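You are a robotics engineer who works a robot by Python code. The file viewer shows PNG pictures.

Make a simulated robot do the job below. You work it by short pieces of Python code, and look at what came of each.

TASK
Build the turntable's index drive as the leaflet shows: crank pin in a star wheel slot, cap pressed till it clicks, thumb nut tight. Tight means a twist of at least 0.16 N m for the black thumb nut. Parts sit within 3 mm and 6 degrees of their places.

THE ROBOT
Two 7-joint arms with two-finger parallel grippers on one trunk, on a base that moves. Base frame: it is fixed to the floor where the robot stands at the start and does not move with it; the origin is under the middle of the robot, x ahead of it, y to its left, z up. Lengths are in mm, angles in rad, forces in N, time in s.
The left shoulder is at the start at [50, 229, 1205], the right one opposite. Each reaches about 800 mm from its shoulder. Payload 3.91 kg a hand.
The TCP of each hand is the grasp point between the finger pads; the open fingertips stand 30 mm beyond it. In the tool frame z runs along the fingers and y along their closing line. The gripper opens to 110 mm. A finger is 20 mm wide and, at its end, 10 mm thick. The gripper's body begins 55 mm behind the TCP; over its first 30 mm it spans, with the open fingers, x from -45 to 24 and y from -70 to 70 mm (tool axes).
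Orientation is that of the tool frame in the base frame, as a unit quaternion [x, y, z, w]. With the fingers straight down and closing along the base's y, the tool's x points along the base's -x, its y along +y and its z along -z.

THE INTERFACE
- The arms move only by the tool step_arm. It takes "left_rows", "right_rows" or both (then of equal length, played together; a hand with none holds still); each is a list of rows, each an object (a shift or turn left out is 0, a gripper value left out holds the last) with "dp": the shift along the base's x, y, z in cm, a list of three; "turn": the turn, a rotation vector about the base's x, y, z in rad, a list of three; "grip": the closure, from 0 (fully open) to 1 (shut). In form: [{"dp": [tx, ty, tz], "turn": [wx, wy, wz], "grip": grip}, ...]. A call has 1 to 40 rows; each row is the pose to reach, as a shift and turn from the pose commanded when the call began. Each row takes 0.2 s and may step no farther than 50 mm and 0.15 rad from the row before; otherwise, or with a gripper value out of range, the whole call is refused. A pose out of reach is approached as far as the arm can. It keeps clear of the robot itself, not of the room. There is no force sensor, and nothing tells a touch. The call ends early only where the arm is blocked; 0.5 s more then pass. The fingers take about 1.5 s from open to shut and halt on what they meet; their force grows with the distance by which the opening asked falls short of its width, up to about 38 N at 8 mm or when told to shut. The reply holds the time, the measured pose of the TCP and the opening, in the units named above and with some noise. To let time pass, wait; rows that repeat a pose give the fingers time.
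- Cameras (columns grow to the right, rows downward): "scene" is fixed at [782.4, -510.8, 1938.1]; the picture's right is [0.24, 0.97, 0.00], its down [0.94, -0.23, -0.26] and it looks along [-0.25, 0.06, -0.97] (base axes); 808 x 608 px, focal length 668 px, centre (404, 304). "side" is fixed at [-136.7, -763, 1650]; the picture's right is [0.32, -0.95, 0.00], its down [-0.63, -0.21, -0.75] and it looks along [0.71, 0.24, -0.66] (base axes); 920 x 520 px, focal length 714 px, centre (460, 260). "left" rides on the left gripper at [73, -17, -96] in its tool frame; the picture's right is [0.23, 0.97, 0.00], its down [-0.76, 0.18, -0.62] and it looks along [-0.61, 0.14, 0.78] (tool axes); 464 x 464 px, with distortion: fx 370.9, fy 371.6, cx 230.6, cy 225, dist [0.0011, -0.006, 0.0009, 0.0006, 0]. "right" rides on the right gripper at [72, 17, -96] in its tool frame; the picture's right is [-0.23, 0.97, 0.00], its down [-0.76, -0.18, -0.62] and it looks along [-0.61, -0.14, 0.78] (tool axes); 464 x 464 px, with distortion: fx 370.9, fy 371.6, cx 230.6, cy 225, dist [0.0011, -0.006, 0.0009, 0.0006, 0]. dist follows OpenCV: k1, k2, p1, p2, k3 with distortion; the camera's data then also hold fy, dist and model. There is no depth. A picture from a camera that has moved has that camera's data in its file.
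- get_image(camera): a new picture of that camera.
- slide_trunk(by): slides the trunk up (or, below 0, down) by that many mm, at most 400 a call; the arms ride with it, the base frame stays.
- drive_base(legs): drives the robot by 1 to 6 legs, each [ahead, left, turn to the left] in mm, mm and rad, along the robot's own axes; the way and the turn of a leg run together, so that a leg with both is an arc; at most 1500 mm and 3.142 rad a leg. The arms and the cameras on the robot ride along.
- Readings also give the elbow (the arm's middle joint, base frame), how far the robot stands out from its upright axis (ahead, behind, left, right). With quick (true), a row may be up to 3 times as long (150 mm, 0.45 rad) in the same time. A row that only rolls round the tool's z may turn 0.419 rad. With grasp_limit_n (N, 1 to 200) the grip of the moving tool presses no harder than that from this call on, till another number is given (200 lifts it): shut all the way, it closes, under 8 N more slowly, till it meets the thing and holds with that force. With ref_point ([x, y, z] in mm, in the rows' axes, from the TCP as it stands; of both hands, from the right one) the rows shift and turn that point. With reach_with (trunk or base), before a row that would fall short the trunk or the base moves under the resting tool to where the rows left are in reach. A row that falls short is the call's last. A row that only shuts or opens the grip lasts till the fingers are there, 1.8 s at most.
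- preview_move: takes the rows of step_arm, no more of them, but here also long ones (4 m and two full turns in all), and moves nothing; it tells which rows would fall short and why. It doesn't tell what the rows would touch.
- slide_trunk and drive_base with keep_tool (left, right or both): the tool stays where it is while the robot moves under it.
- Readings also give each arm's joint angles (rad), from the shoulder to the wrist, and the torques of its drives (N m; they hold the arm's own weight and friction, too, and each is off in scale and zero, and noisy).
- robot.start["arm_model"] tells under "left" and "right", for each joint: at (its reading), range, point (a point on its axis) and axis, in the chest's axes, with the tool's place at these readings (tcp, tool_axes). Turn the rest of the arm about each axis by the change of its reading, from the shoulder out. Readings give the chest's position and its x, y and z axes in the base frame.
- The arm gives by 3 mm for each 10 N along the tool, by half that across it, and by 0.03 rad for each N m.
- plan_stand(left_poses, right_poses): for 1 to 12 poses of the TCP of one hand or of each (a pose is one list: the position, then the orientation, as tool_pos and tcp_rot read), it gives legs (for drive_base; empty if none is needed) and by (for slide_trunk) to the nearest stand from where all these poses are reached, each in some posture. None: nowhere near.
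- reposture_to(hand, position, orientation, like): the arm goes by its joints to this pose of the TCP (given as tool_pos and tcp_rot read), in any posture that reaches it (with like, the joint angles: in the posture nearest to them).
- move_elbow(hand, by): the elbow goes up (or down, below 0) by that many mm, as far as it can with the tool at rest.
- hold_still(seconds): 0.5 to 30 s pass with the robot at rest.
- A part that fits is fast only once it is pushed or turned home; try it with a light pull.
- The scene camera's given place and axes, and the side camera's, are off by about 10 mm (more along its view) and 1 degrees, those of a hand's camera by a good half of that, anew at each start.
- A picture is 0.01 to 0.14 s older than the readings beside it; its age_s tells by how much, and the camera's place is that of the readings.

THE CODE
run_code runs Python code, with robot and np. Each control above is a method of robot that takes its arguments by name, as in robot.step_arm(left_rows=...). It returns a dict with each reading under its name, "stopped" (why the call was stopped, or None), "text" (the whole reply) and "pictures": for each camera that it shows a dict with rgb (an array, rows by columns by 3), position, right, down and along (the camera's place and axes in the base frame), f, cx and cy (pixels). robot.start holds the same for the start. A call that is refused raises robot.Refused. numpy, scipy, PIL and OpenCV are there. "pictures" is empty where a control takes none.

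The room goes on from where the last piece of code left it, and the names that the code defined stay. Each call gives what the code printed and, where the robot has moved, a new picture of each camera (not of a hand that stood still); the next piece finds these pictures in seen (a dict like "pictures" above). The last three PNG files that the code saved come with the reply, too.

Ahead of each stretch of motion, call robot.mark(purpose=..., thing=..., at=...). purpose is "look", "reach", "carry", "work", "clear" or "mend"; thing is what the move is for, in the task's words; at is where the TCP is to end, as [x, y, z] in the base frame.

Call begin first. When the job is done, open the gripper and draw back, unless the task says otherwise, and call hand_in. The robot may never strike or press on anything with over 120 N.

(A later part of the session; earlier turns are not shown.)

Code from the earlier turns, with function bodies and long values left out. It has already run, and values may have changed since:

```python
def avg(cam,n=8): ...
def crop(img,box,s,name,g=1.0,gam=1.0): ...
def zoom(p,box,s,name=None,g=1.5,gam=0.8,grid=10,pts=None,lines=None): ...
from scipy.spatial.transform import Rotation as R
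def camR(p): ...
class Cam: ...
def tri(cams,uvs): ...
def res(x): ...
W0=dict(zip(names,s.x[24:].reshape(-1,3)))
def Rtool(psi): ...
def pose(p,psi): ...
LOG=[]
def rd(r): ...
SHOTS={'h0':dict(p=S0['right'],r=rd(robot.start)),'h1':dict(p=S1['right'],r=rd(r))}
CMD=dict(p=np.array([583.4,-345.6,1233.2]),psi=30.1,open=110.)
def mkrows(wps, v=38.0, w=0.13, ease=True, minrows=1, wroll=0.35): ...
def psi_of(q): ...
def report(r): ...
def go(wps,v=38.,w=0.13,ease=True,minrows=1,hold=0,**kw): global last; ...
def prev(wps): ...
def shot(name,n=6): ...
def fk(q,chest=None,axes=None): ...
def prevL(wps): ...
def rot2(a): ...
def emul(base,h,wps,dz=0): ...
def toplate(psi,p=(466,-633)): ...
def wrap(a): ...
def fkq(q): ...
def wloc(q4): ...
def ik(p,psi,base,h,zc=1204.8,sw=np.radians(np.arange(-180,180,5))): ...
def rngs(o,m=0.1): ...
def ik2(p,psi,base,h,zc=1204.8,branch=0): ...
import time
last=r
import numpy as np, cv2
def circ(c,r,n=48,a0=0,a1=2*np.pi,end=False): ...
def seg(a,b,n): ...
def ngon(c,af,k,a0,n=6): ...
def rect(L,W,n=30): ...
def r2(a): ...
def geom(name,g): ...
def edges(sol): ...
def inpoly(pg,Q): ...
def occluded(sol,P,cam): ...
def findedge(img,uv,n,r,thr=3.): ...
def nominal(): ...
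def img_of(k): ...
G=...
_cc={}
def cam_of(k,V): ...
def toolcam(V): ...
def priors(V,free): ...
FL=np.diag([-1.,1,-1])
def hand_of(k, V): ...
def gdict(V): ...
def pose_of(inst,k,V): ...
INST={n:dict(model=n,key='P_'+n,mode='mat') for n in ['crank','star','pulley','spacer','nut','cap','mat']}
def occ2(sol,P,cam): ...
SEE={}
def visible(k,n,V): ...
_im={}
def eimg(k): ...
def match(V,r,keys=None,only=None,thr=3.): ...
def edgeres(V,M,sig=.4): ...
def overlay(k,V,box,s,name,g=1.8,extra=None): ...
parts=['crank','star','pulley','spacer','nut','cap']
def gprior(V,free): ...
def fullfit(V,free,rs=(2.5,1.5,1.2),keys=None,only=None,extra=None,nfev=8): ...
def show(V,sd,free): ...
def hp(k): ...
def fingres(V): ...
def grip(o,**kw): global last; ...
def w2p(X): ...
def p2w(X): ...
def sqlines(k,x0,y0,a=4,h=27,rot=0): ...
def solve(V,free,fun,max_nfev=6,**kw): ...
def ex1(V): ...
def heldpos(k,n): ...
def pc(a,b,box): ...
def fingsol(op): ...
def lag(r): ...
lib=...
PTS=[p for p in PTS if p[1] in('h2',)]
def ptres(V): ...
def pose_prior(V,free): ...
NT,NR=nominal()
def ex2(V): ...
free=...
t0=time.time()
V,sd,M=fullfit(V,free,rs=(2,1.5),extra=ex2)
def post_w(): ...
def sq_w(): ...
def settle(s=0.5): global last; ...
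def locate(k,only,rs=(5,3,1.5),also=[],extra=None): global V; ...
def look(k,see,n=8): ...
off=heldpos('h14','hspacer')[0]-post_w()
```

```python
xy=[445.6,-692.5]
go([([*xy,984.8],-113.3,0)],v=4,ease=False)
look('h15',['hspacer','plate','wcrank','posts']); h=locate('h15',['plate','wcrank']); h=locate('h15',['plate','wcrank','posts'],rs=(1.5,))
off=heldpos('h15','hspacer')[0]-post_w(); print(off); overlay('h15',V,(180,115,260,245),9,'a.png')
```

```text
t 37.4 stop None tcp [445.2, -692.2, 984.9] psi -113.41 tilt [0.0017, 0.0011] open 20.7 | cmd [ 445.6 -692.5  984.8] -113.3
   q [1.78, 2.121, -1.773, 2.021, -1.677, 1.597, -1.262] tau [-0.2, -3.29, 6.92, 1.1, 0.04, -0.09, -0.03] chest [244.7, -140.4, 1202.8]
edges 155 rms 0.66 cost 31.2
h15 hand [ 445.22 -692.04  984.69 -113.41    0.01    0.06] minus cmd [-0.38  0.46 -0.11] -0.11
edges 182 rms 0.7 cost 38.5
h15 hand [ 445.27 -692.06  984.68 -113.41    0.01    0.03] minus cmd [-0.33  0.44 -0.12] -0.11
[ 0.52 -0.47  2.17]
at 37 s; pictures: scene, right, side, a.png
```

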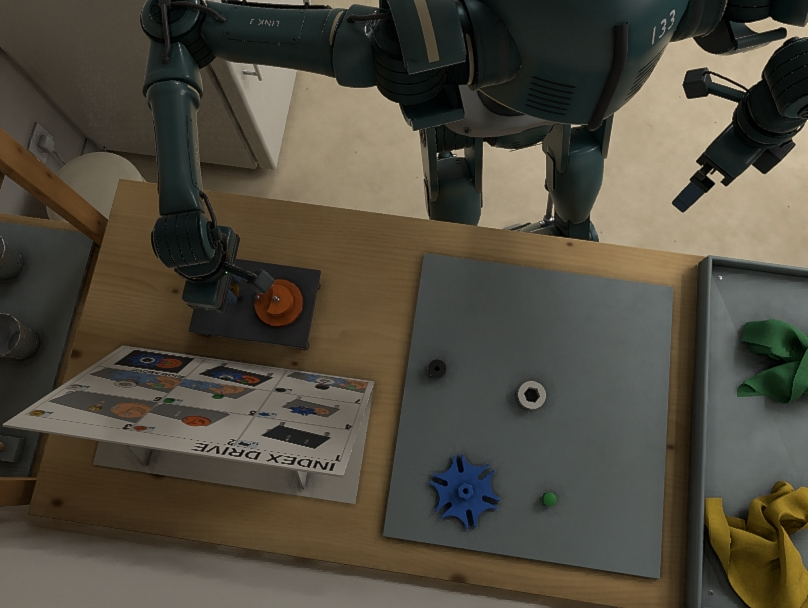

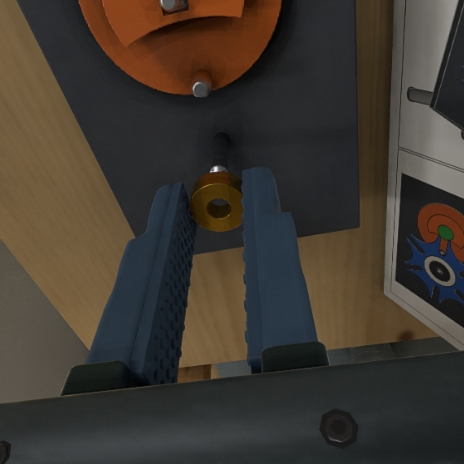

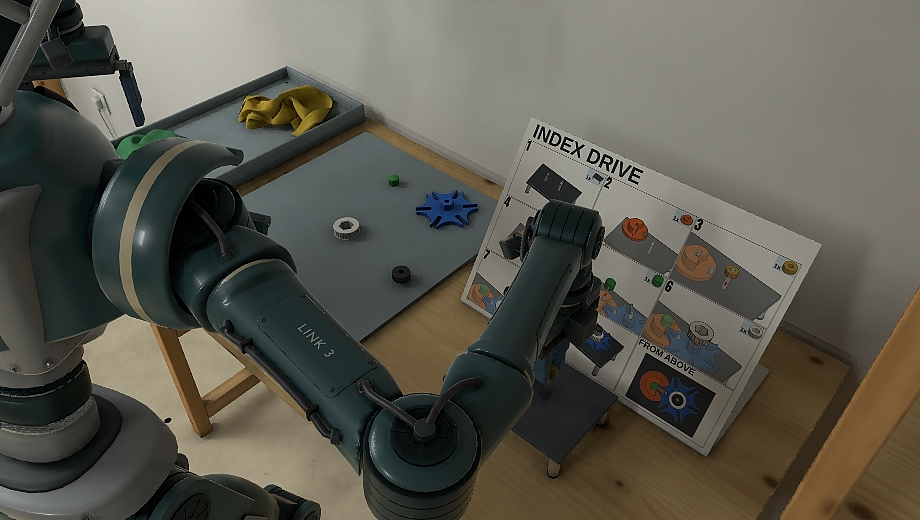

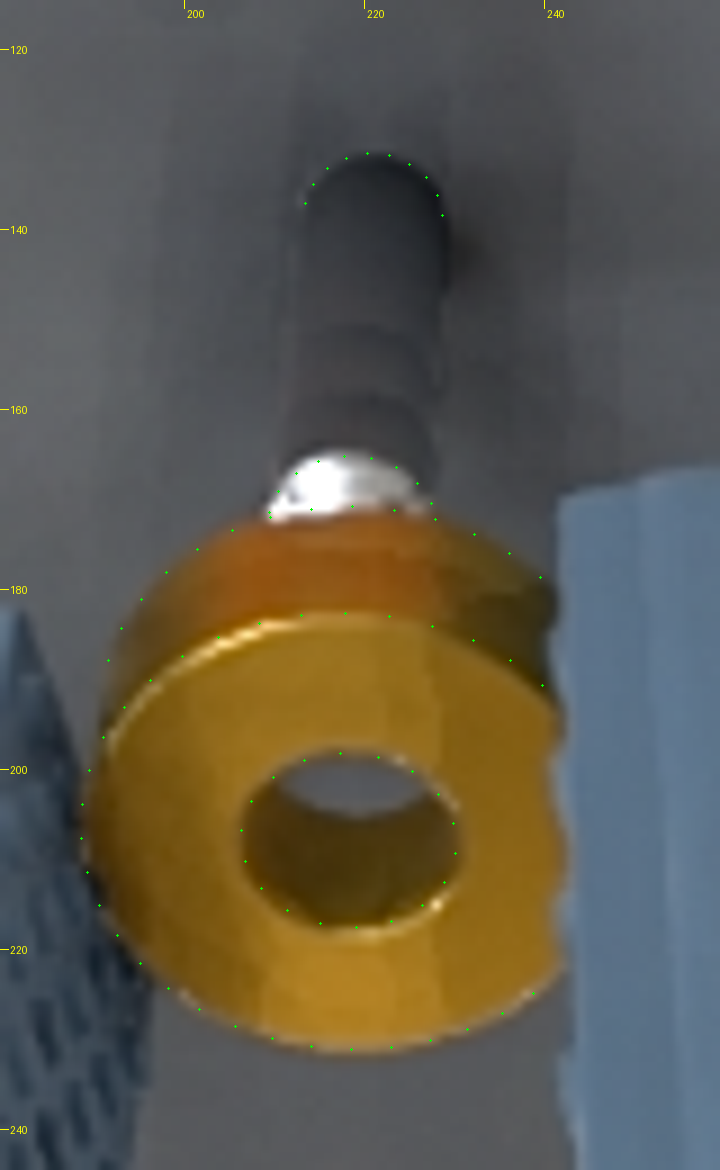

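```python
xy=[445.0,-691.95]
r=go([([*xy,983.5],-113.3,0),([*xy,976],-113.3,0)],v=4,ease=False)
if lag(r)<2.2: r=go([([*xy,934.5],-113.3,0)],v=10)
print('lag',lag(r))
look('h16',['hspacer','plate','wcrank','posts']); h=locate('h16',['plate','wcrank'])
print(heldpos('h16','hspacer')); overlay('h16',V,(0,0,464,400),3,'a.png')
```

```text
t 38.5 stop None tcp [444.2, -692.3, 977.3] psi -113.26 tilt [0.0011, 0.0055] open 20.7 | cmd [ 445.   -691.95  976.  ] -113.3
   q [1.826, 2.128, -1.838, 2.016, -1.709, 1.583, -1.267] tau [-0.84, -2.73, 7.13, 0.31, -0.45, 0.27, 0.01] chest [244.9, -140.1, 1207.9]
t 39.8 stop None tcp [445.9, -691.2, 936.4] psi -113.41 tilt [0.0033, 0.0022] open 20.7 | cmd [ 445.   -691.95  934.5 ] -113.3
   q [1.808, 2.115, -1.957, 1.99, -1.754, 1.454, -1.264] tau [-1.84, -3.14, 5.27, -0.34, -0.67, -0.12, 0.07] chest [243.9, -139.1, 1206.8]
lag 1.8999999999999773
edges 169 rms 1.18 cost 82.4
h16 hand [ 444.97 -691.62  937.03 -113.33    0.25    0.16] minus cmd [-0.03  0.33  2.53] -0.03
(array([ 444.9, -692.2,  904.6]), array([-113.33,    0.25,    0.16]))
at 40 s; pictures: scene, right, side, a.png
```

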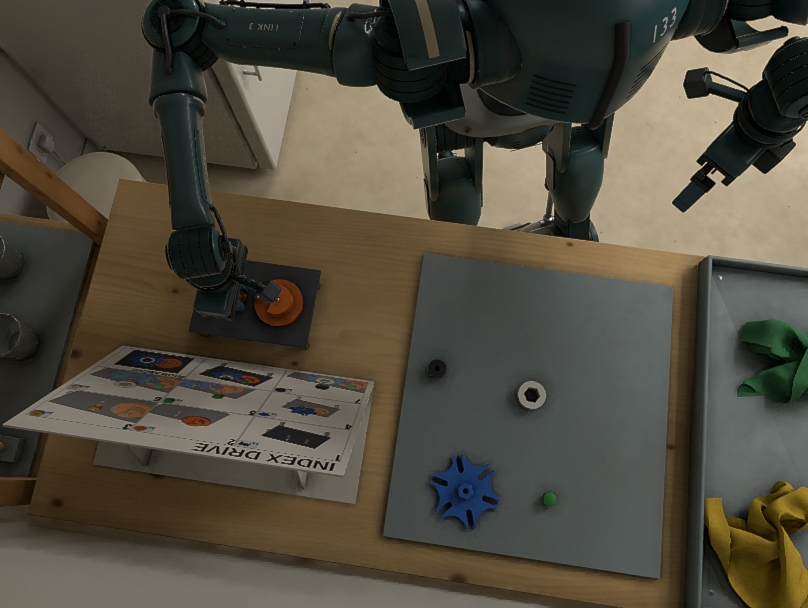

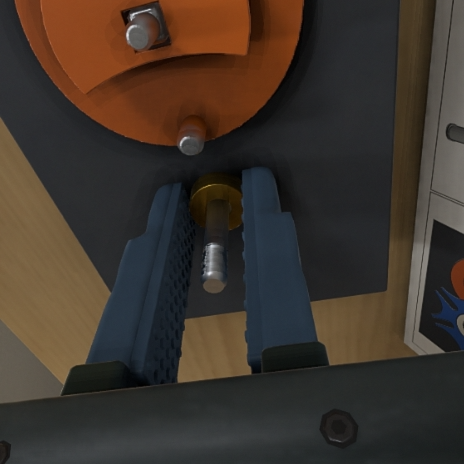

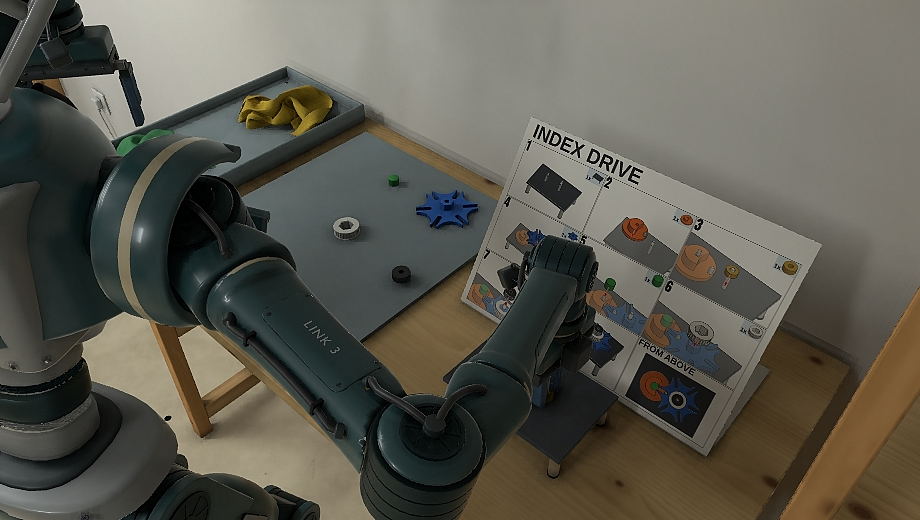

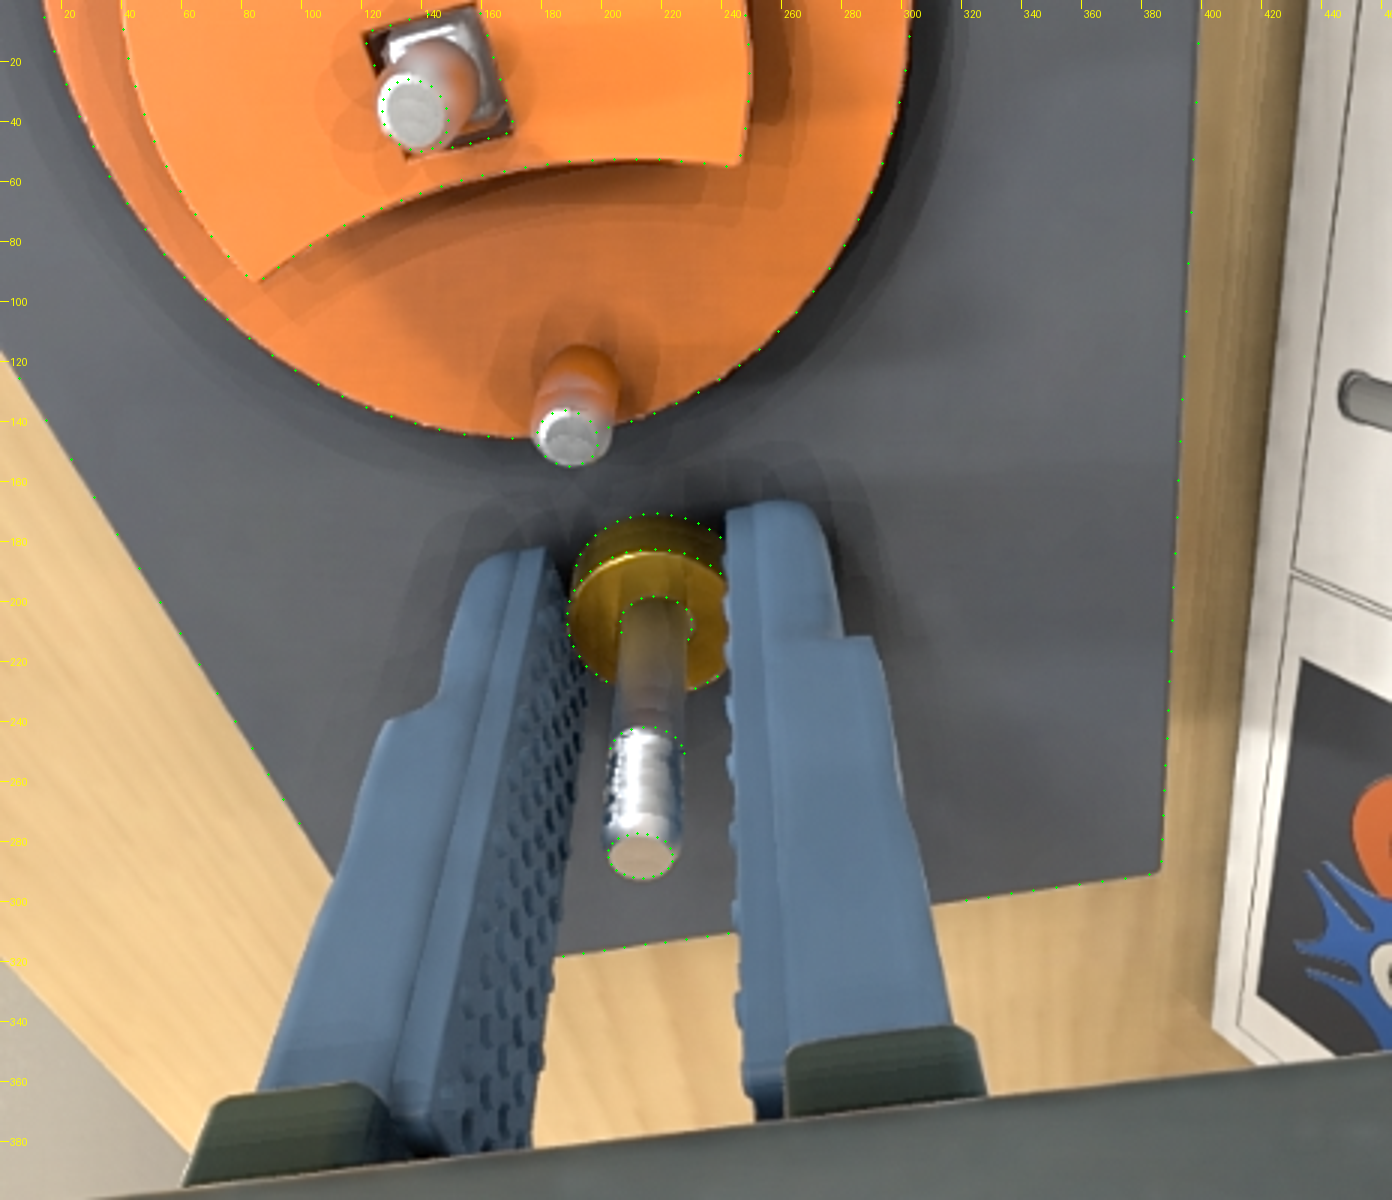

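```python
V['W_spacer']=np.r_[heldpos('h16','hspacer')[0],0]; INST['wspacer']=dict(model='spacer',key='W_spacer',mode='world')
dW=np.array([3.,-.3,-3.]); Lq=[W0[n]+dW for n in('L4','L1','L2','L3')]
LP=np.array([(1-a)*((1-b)*Lq[0]+b*Lq[1])+a*((1-b)*Lq[3]+b*Lq[2]) for a in np.linspace(0,1,60) for b in np.linspace(0,1,40)])
def leafclear(rows,partR=0):
    best=(1e9,)
    for i,rw in enumerate(rows):
        p=CMD['p']+np.array(rw['dp'])*10; a=np.radians(CMD['psi'])+rw['turn'][2]; Q=LP-p; Q=np.c_[Q[:,:2]@r2(a),Q[:,2]]
        for nm,lo,hi in (('body',[-30,-75,55],[50,75,130]),('wrist',[-55,-55,130],[55,55,245]),('cam',[-105,-10,70],[-40,50,140]),('fing',[-12,-55,-30],[12,55,55]),('part',[-partR,-partR,-45],[partR,partR,-15])):
            d=np.linalg.norm(np.maximum(np.maximum(np.array(lo)-Q,Q-np.array(hi)),0),axis=1).min()
            if d<best[0]: best=(round(d),nm,i)
    return best
def check(wps,more=[],partR=0,v=38):
    rows,e=mkrows(wps+more,v); t=robot.preview_move(right_rows=rows)['text']; lc=leafclear(rows,partR); print(len(rows),t,'leaflet',lc); return 'every row' in t and lc[0]>20
robot.mark(purpose='clear',thing='spacer',at=[445,-692,992])
go([([*xy,937],-113.3,36)],minrows=2,hold=1)
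sx,sy=V['P_star'][:2]
wps=[([*xy,992],-113.3,38),([490,-600,1000],-105,40),([560,-475,1000],-92,42),([650,-395,990],-80,42),([750,-392,970],-70,42),([sx,sy,945],-65.5,42)]
if check(wps,[([sx,sy,898.5],-65.5,36)]) and last['right_opening']>32:
    robot.mark(purpose='reach',thing='star wheel',at=[sx,sy,898.5])
    go(wps); look('h17',['star']); overlay('h17',V,(60,20,400,360),4,'a.png')
```

```text
t 40.5 stop None tcp [444.5, -691.8, 936.7] psi -113.41 tilt [0.0017, 0.0011] open 35.9 | cmd [ 445.   -691.95  937.  ] -113.3
   q [1.805, 2.115, -1.955, 1.991, -1.756, 1.454, -1.262] tau [0.25, -3.74, 7.16, 1.12, 0.15, 0.11, 0.02] chest [244.3, -140.1, 1207.0]
19 every row is in reach leaflet (71, 'fing', 0)
t 44.7 stop None tcp [825.7, -427.8, 943.7] psi -65.35 tilt [-0.0028, -0.0006] open 41.8 | cmd [ 824.78 -427.14  945.  ] -65.5
   q [1.567, 0.621, -1.819, 1.089, -1.454, 1.351, -1.552] tau [22.3, -0.01, 5.95, -0.5, 0.0, -0.16, -0.04] chest [243.6, -139.4, 1205.0]
at 45 s; pictures: scene, right, side, a.png
```

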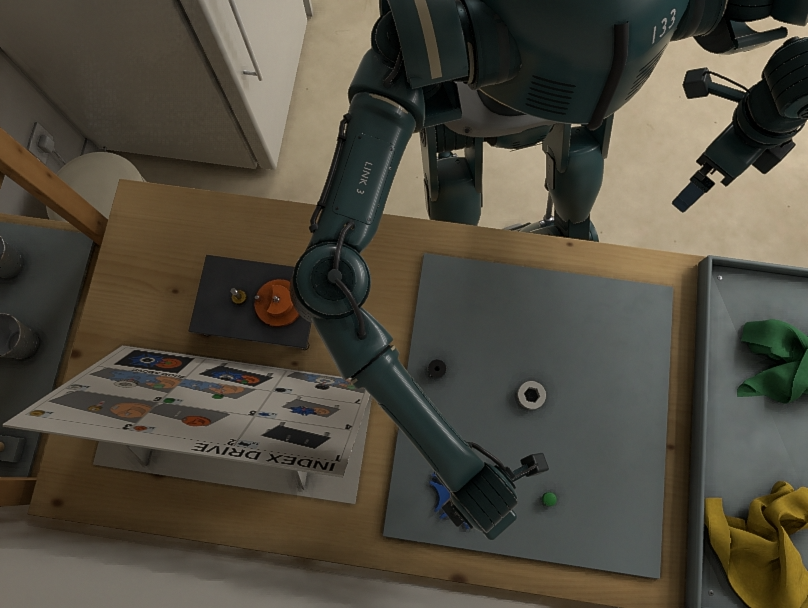

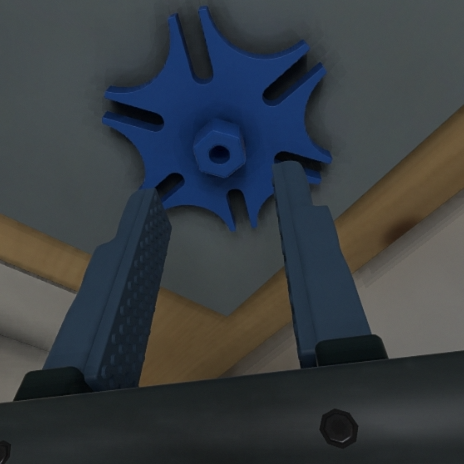

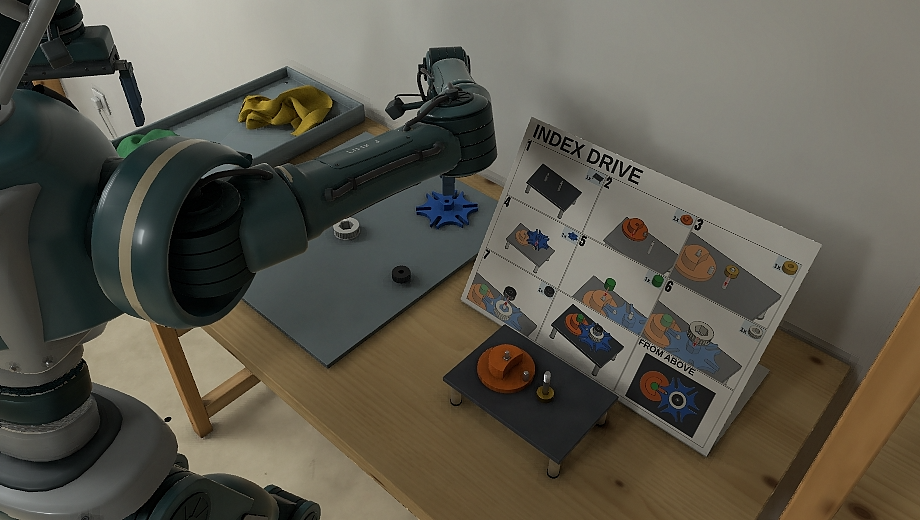

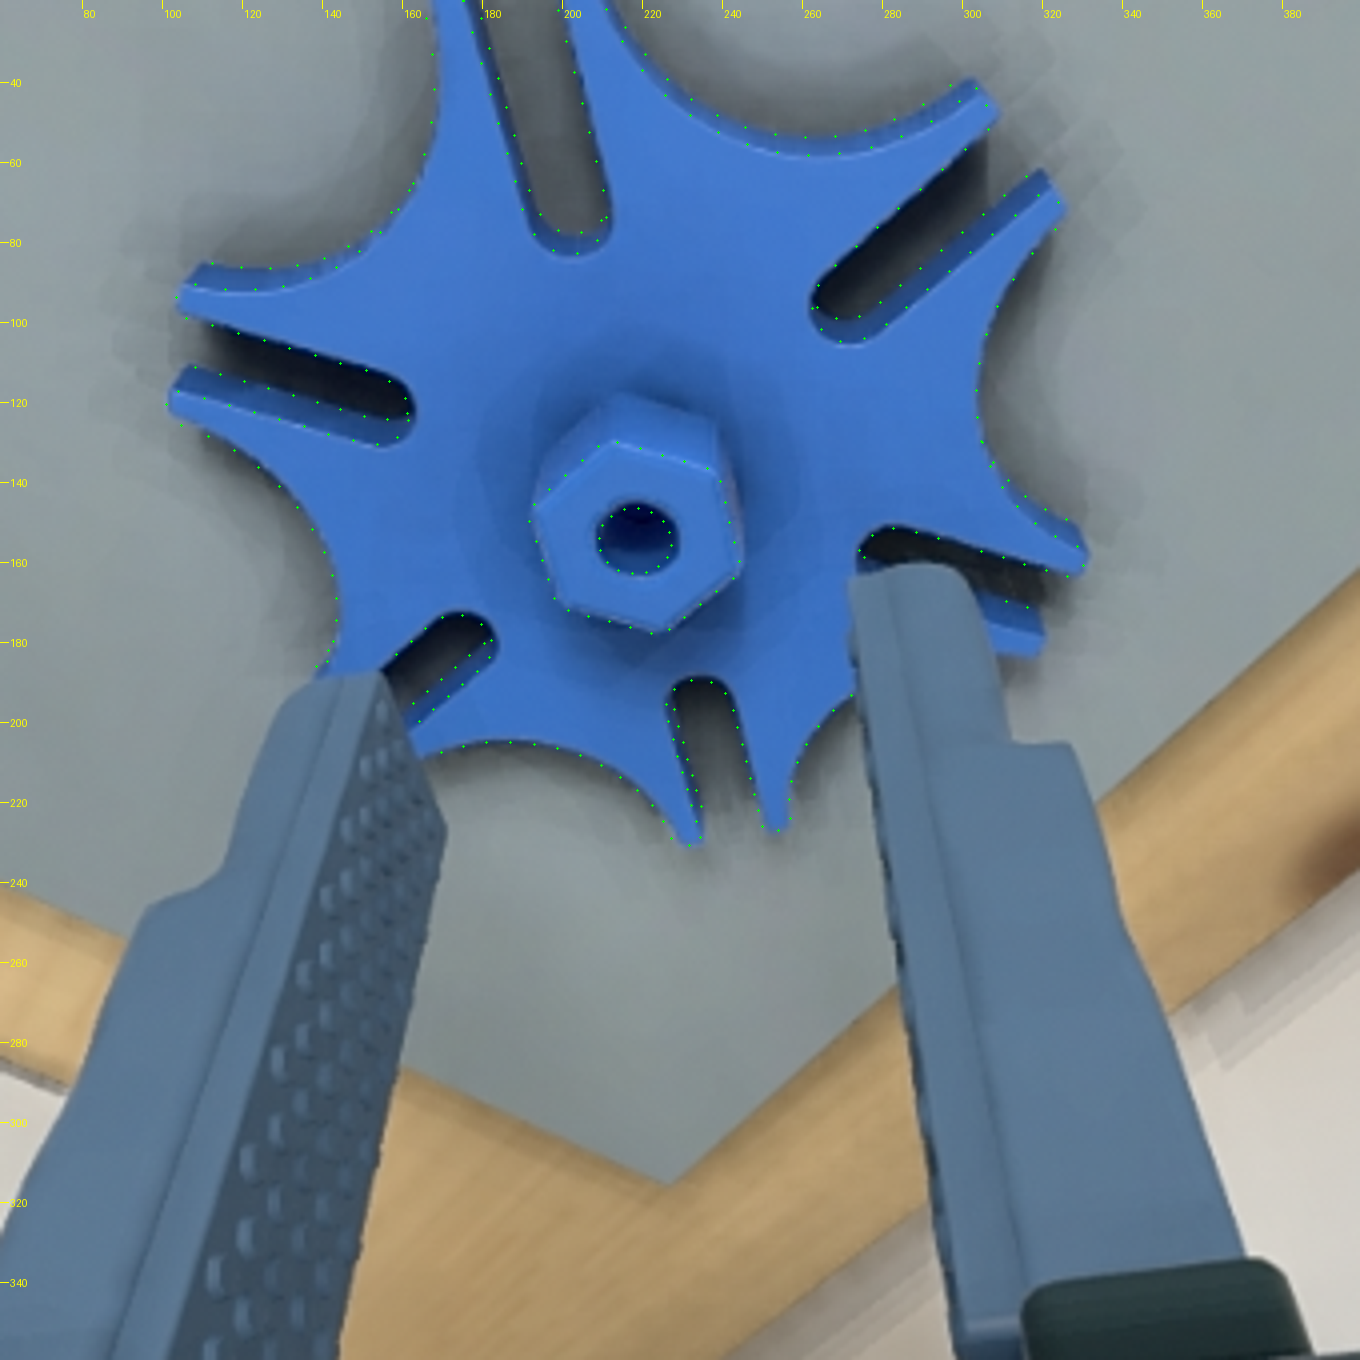

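```python
h=locate('h17',['star'],rs=(2,1.5))
dev=(h[:3]-CMD['p'])*.4
tgt=np.r_[V['P_star'][:2],898.6]-dev
r=go([(tgt,-65.5,34)],v=16)
if lag(r)<3: grip(0)
look('h18',['star']); overlay('h18',V,(40,20,400,340),4,'a.png')
```

```text
edges 308 rms 1.3 cost 180.1
h17 hand [ 825.88 -426.86  944.46  -65.4     0.02   -0.23] minus cmd [ 1.11  0.28 -0.54] 0.1
t 46.1 stop None tcp [825.1, -428.6, 896.4] psi -65.41 tilt [-0.0028, -0.0006] open 34.5 | cmd [ 824.34 -427.25  898.82] -65.5
   q [1.482, 0.595, -1.827, 1.037, -1.477, 1.272, -1.569] tau [21.2, -0.88, 5.98, -0.69, 0.06, -0.14, 0.05] chest [243.7, -139.5, 1205.0]
t 46.9 stop None tcp [825.1, -428.4, 896.2] psi -65.41 tilt [-0.0028, -0.0006] open 21.1 | cmd [ 824.34 -427.25  898.82] -65.5
   q [1.482, 0.595, -1.827, 1.037, -1.477, 1.272, -1.569] tau [22.27, 0.22, 6.05, -0.41, 0.08, -0.05, 0.03] chest [243.7, -139.5, 1205.0]
at 47 s; pictures: scene, right, side, a.png
```

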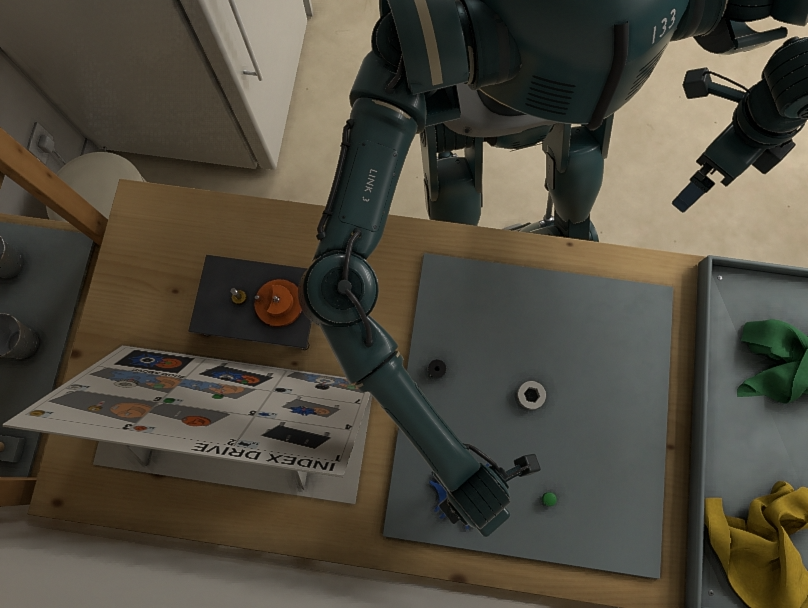

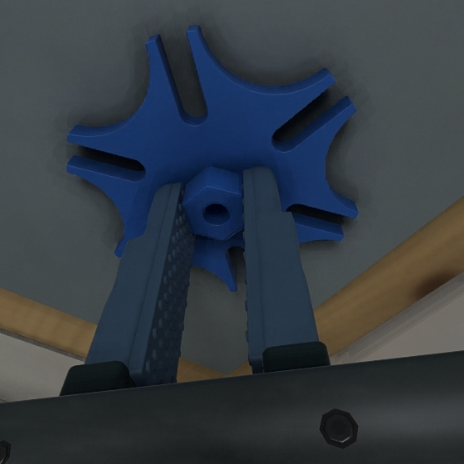

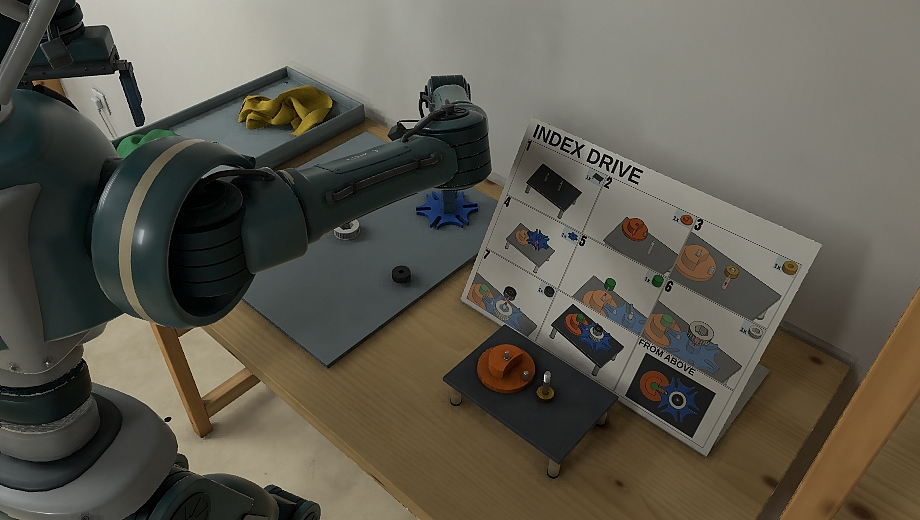

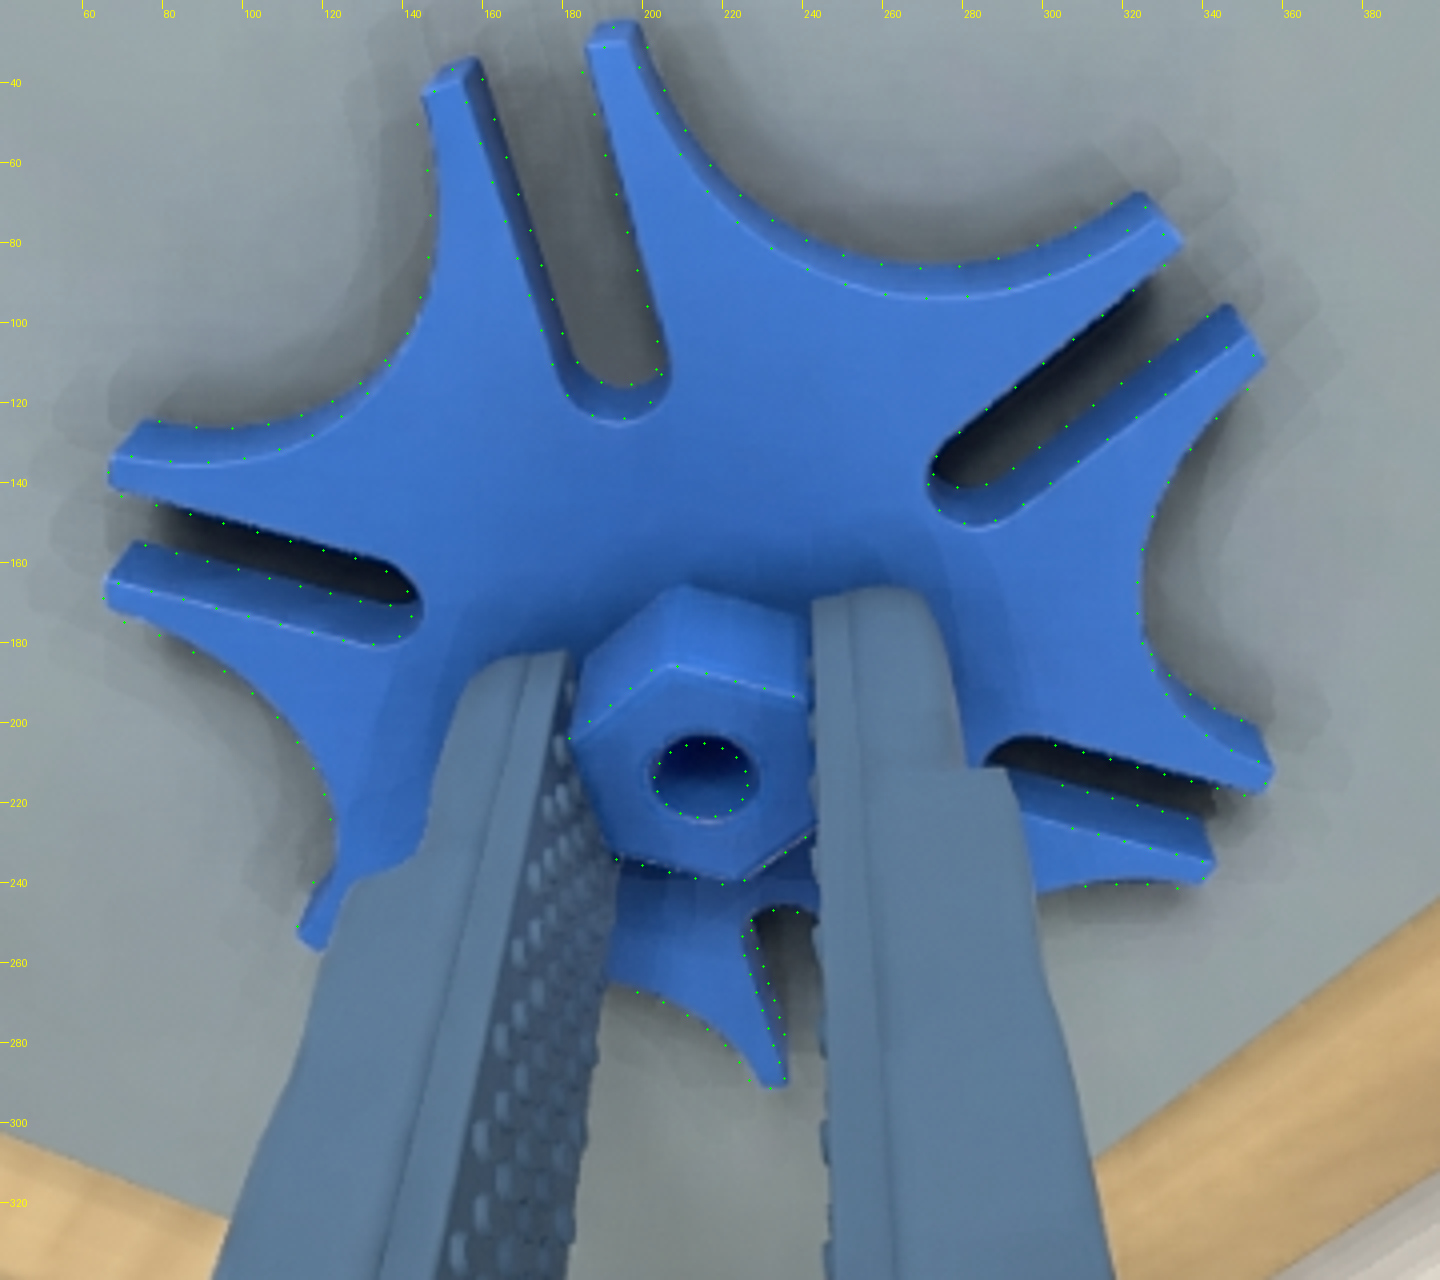

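```python
px,py=post_w()[:2]
wps=[([sx-3,sy+3,935],-66,0),([750,-388,985],-72,0),([650,-390,1003],-82,0),([555,-470,1008],-95,0),([492,-590,1008],-108,0),([px+3,py+7,1006],-113.3,0),([px+.3,py,994],-113.3,0)]
if check(wps,[([px,py,951],-113.3,0)],partR=56):
    robot.mark(purpose='carry',thing='star wheel',at=[px,py,951])
    go(wps); V['H_star']=np.array([0,0,-38.5,0,0,0.]); INST['hstar']=dict(model='star',key='H_star',mode='tool'); SEE['h18']=['hstar']
    look('h19',['hstar','plate','wcrank','posts'],10); overlay('h19',V,(0,0,464,400),3,'a.png')
```

```text
19 every row is in reach leaflet (52, 'part', 8)
t 51.0 stop None tcp [445.8, -693.7, 993.4] psi -113.41 tilt [0.0005, -0.0044] open 21.1 | cmd [ 444.86 -692.27  994.  ] -113.3
   q [1.848, 2.124, -1.784, 2.019, -1.693, 1.655, -1.265] tau [-0.3, -4.28, 7.28, 1.57, -0.01, -0.01, 0.07] chest [245.1, -140.5, 1205.1]
at 51 s; pictures: scene, right, side, a.png
```

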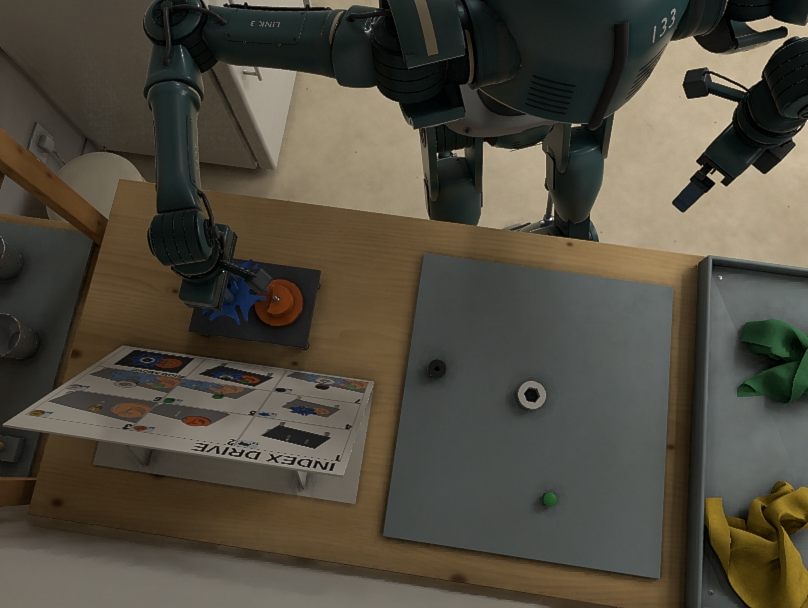

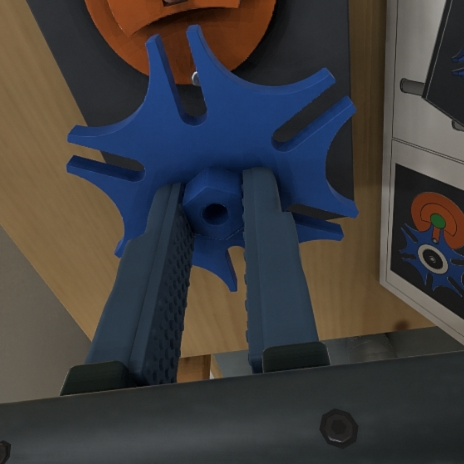

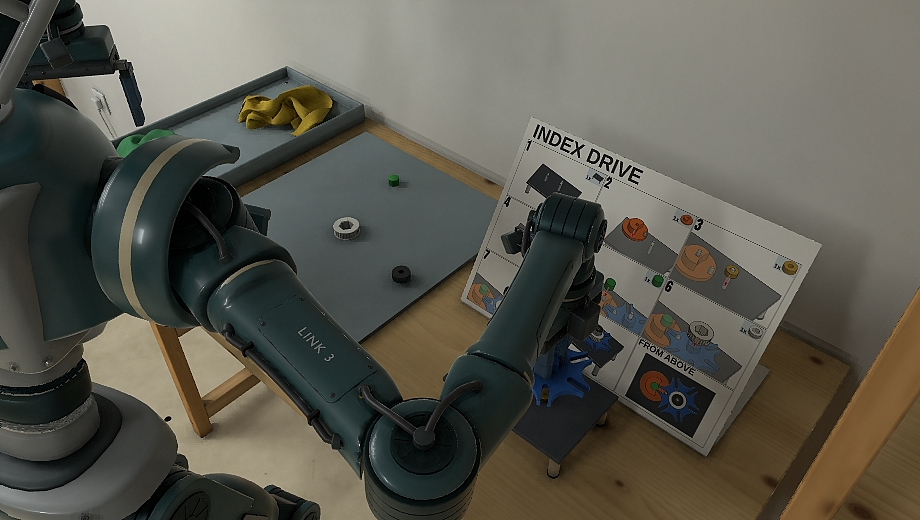

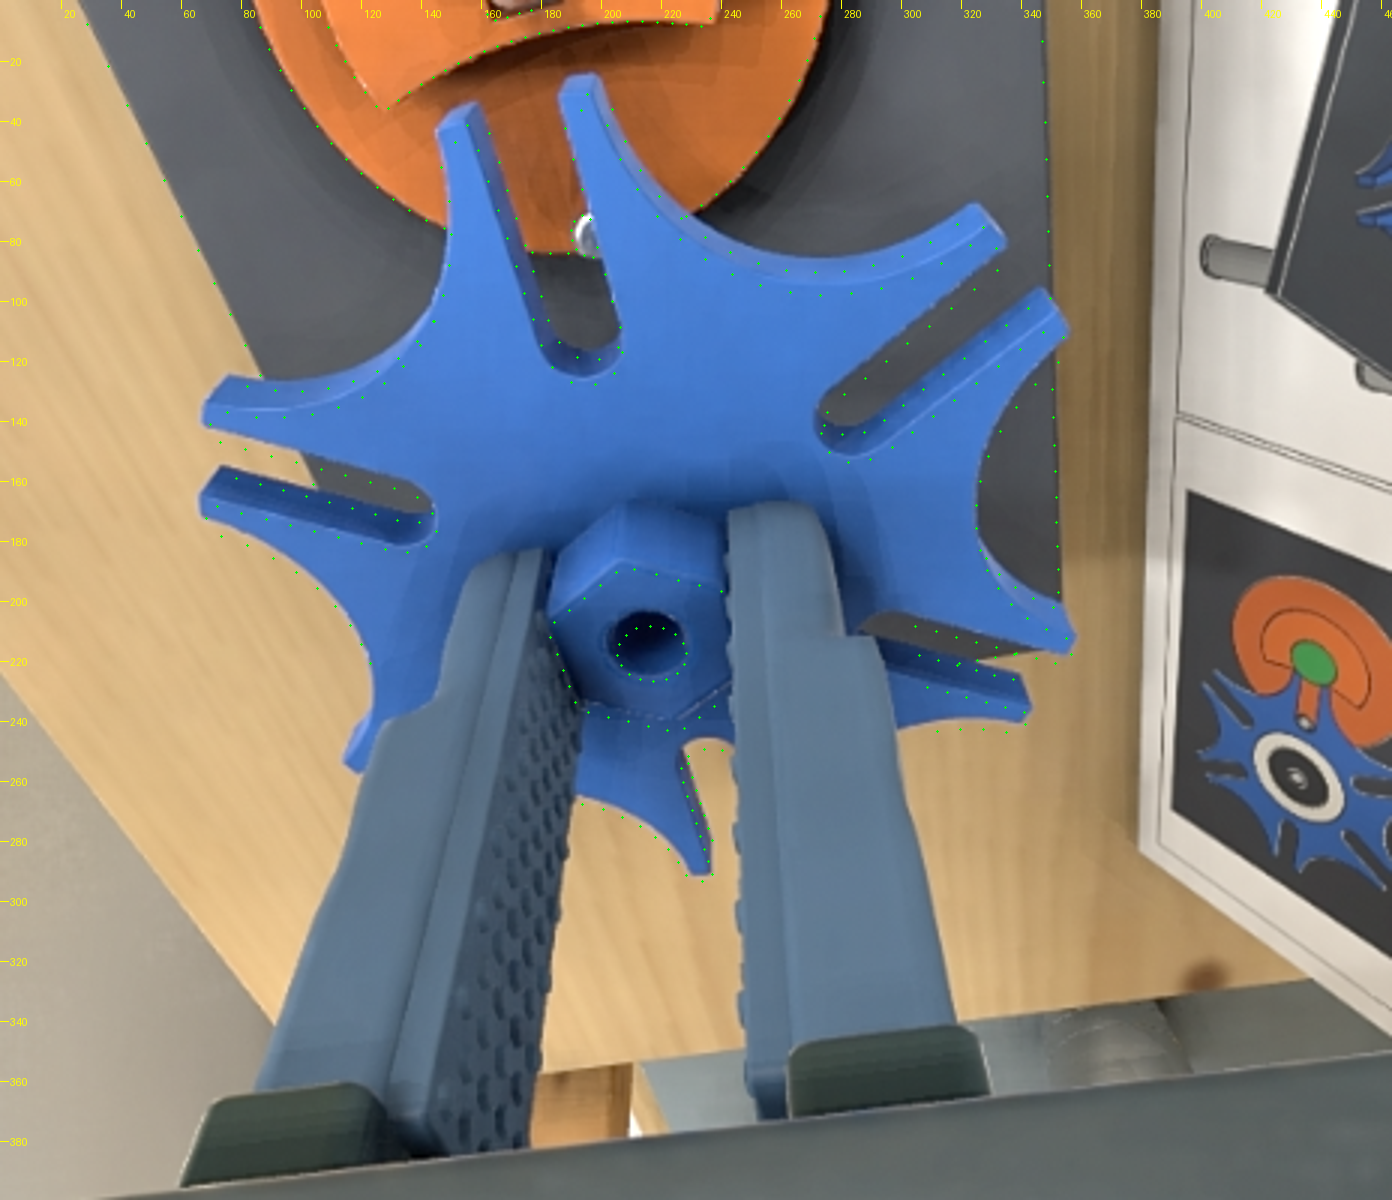

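```python
V,sd,M=fullfit(V,['H_star'],rs=(6,3,1.5),keys=['h18','h19'],only=['hstar']); show(V,sd,['H_star'])
sg=[k for k in G if k[:3]=='st_']
V['P_star2']=V['P_star'].copy(); INST['star2']=dict(model='star',key='P_star2',mode='mat')
fr=['H_star','n_h17','n_h18','P_star']+sg
V,sd,M=fullfit(V,fr,rs=(2.5,1.5,1.2),keys=['h1','h2','h3','h17','h18','h19','scene','side'],only=['hstar','star'],extra=lambda V:np.r_[pose_prior(V,fr),(pose_of(INST['hstar'],'h18',V)[1][2]-V['matz'][0])/.2]); show(V,sd,fr)
h=locate('h19',['plate','wcrank'],rs=(4,2,1.5))
def pin_w():
    Rm,t=pose_of(INST['wcrank'],None,V); return Rm@[V['cr_a'][0],0,V['cr_ph'][0]]+t
t_,e_=heldpos('h19','hstar'); d=post_w()-pin_w(); print(t_-post_w(),e_,'pin->post dir',np.degrees(np.arctan2(d[1],d[0])),np.hypot(*d[:2]))
overlay('h19',V,(40,0,380,310),4,'a.png')
```

```text
edges 528 rms 1.52 cost 390.4
H_star [ -1.4   -0.01 -38.79   0.06   0.11   0.07] +- [0.03 0.02 0.04 0.02 0.05 0.06]

edges 1983 rms 0.61 cost 298.2
H_star [ -2.11   0.2  -37.87   0.05   0.13  -0.02] +- [0.06 0.02 0.1  0.02 0.04 0.05]
n_h17 [-0.55 -0.06  0.68 -0.    0.02 -0.02] +- [0.2  0.19 0.16 0.06 0.06 0.05]
n_h18 [-0.36 -0.31  0.41  0.01  0.01 -0.03] +- [0.59 0.48 0.4  0.09 0.09 0.09]
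P_star [ 824.59 -427.01  174.53] +- [0.05 0.05 0.04]
st_R=55.12 st_w=4.55 st_ri=31.53 st_Rl=23.49 st_h=7.26 st_af=21.41 st_H=20.90 st_ha=0.54 st_hr=4.62 
edges 106 rms 0.8 cost 27.7
h19 hand [ 445.5  -693.46  993.84 -113.42   -0.32    0.  ] minus cmd [ 0.64 -1.19 -0.16] -0.12
[1.88 0.47 5.88] [-113.37   -0.33    0.13] pin->post dir -113.66099242725349 32.393432238438095
at 51 s; pictures: a.png
```

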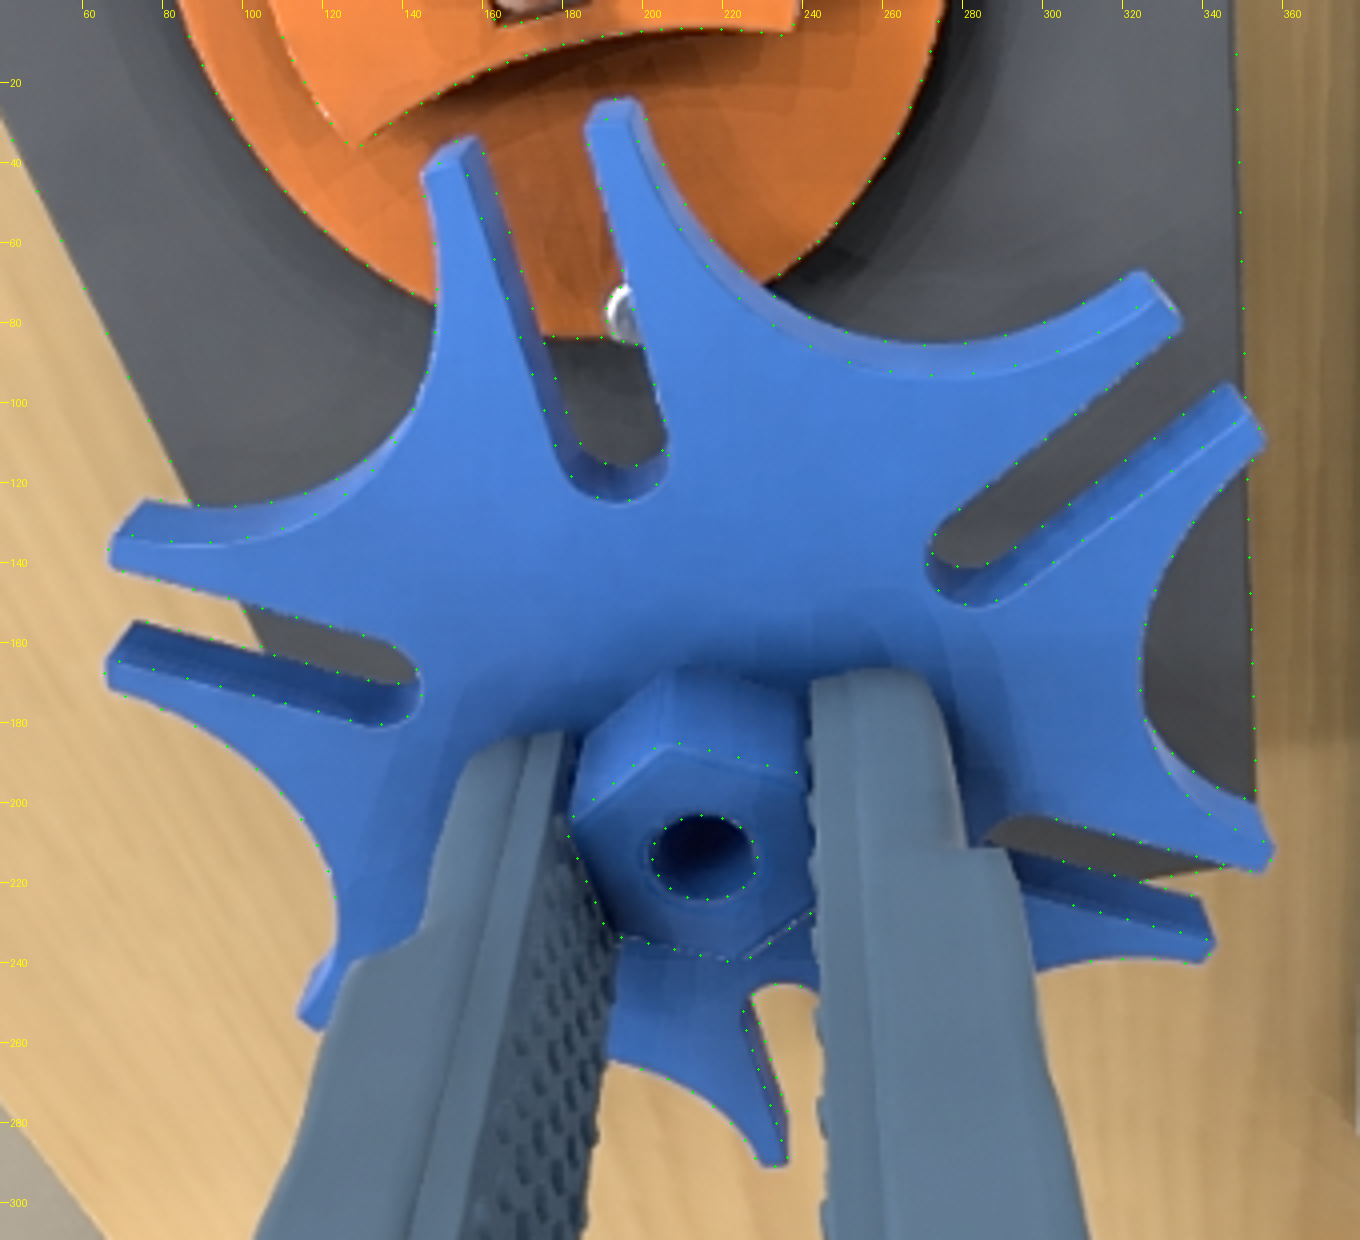

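```python
V['H_star'][:3]=[-1.85,.13,-38.2]
xy=[443.8,-693.9]
go([([*xy,990.3],-113.55,0)],v=3,ease=False)
look('h20',['hstar','plate','wcrank']); h=locate('h20',['plate','wcrank'],rs=(4,2,1.5))
t_,e_=heldpos('h20','hstar'); off=t_-post_w(); print(off,e_)
```

```text
t 51.6 stop None tcp [443.8, -695.4, 989.7] psi -113.41 tilt [-0.0006, -0.0028] open 21.1 | cmd [ 443.8 -693.9  990.3] -113.55
   q [1.843, 2.129, -1.791, 2.018, -1.696, 1.644, -1.272] tau [-0.53, -3.5, 6.88, 1.23, -0.01, -0.14, -0.03] chest [245.1, -140.5, 1205.1]
edges 97 rms 0.83 cost 27.8
h20 hand [ 444.09 -694.61  990.59 -113.42   -0.31    0.07] minus cmd [ 0.29 -0.71  0.29] 0.13
[ 0.35 -0.91  2.3 ] [-113.37   -0.33    0.2 ]
at 52 s; pictures: scene, right, side
```

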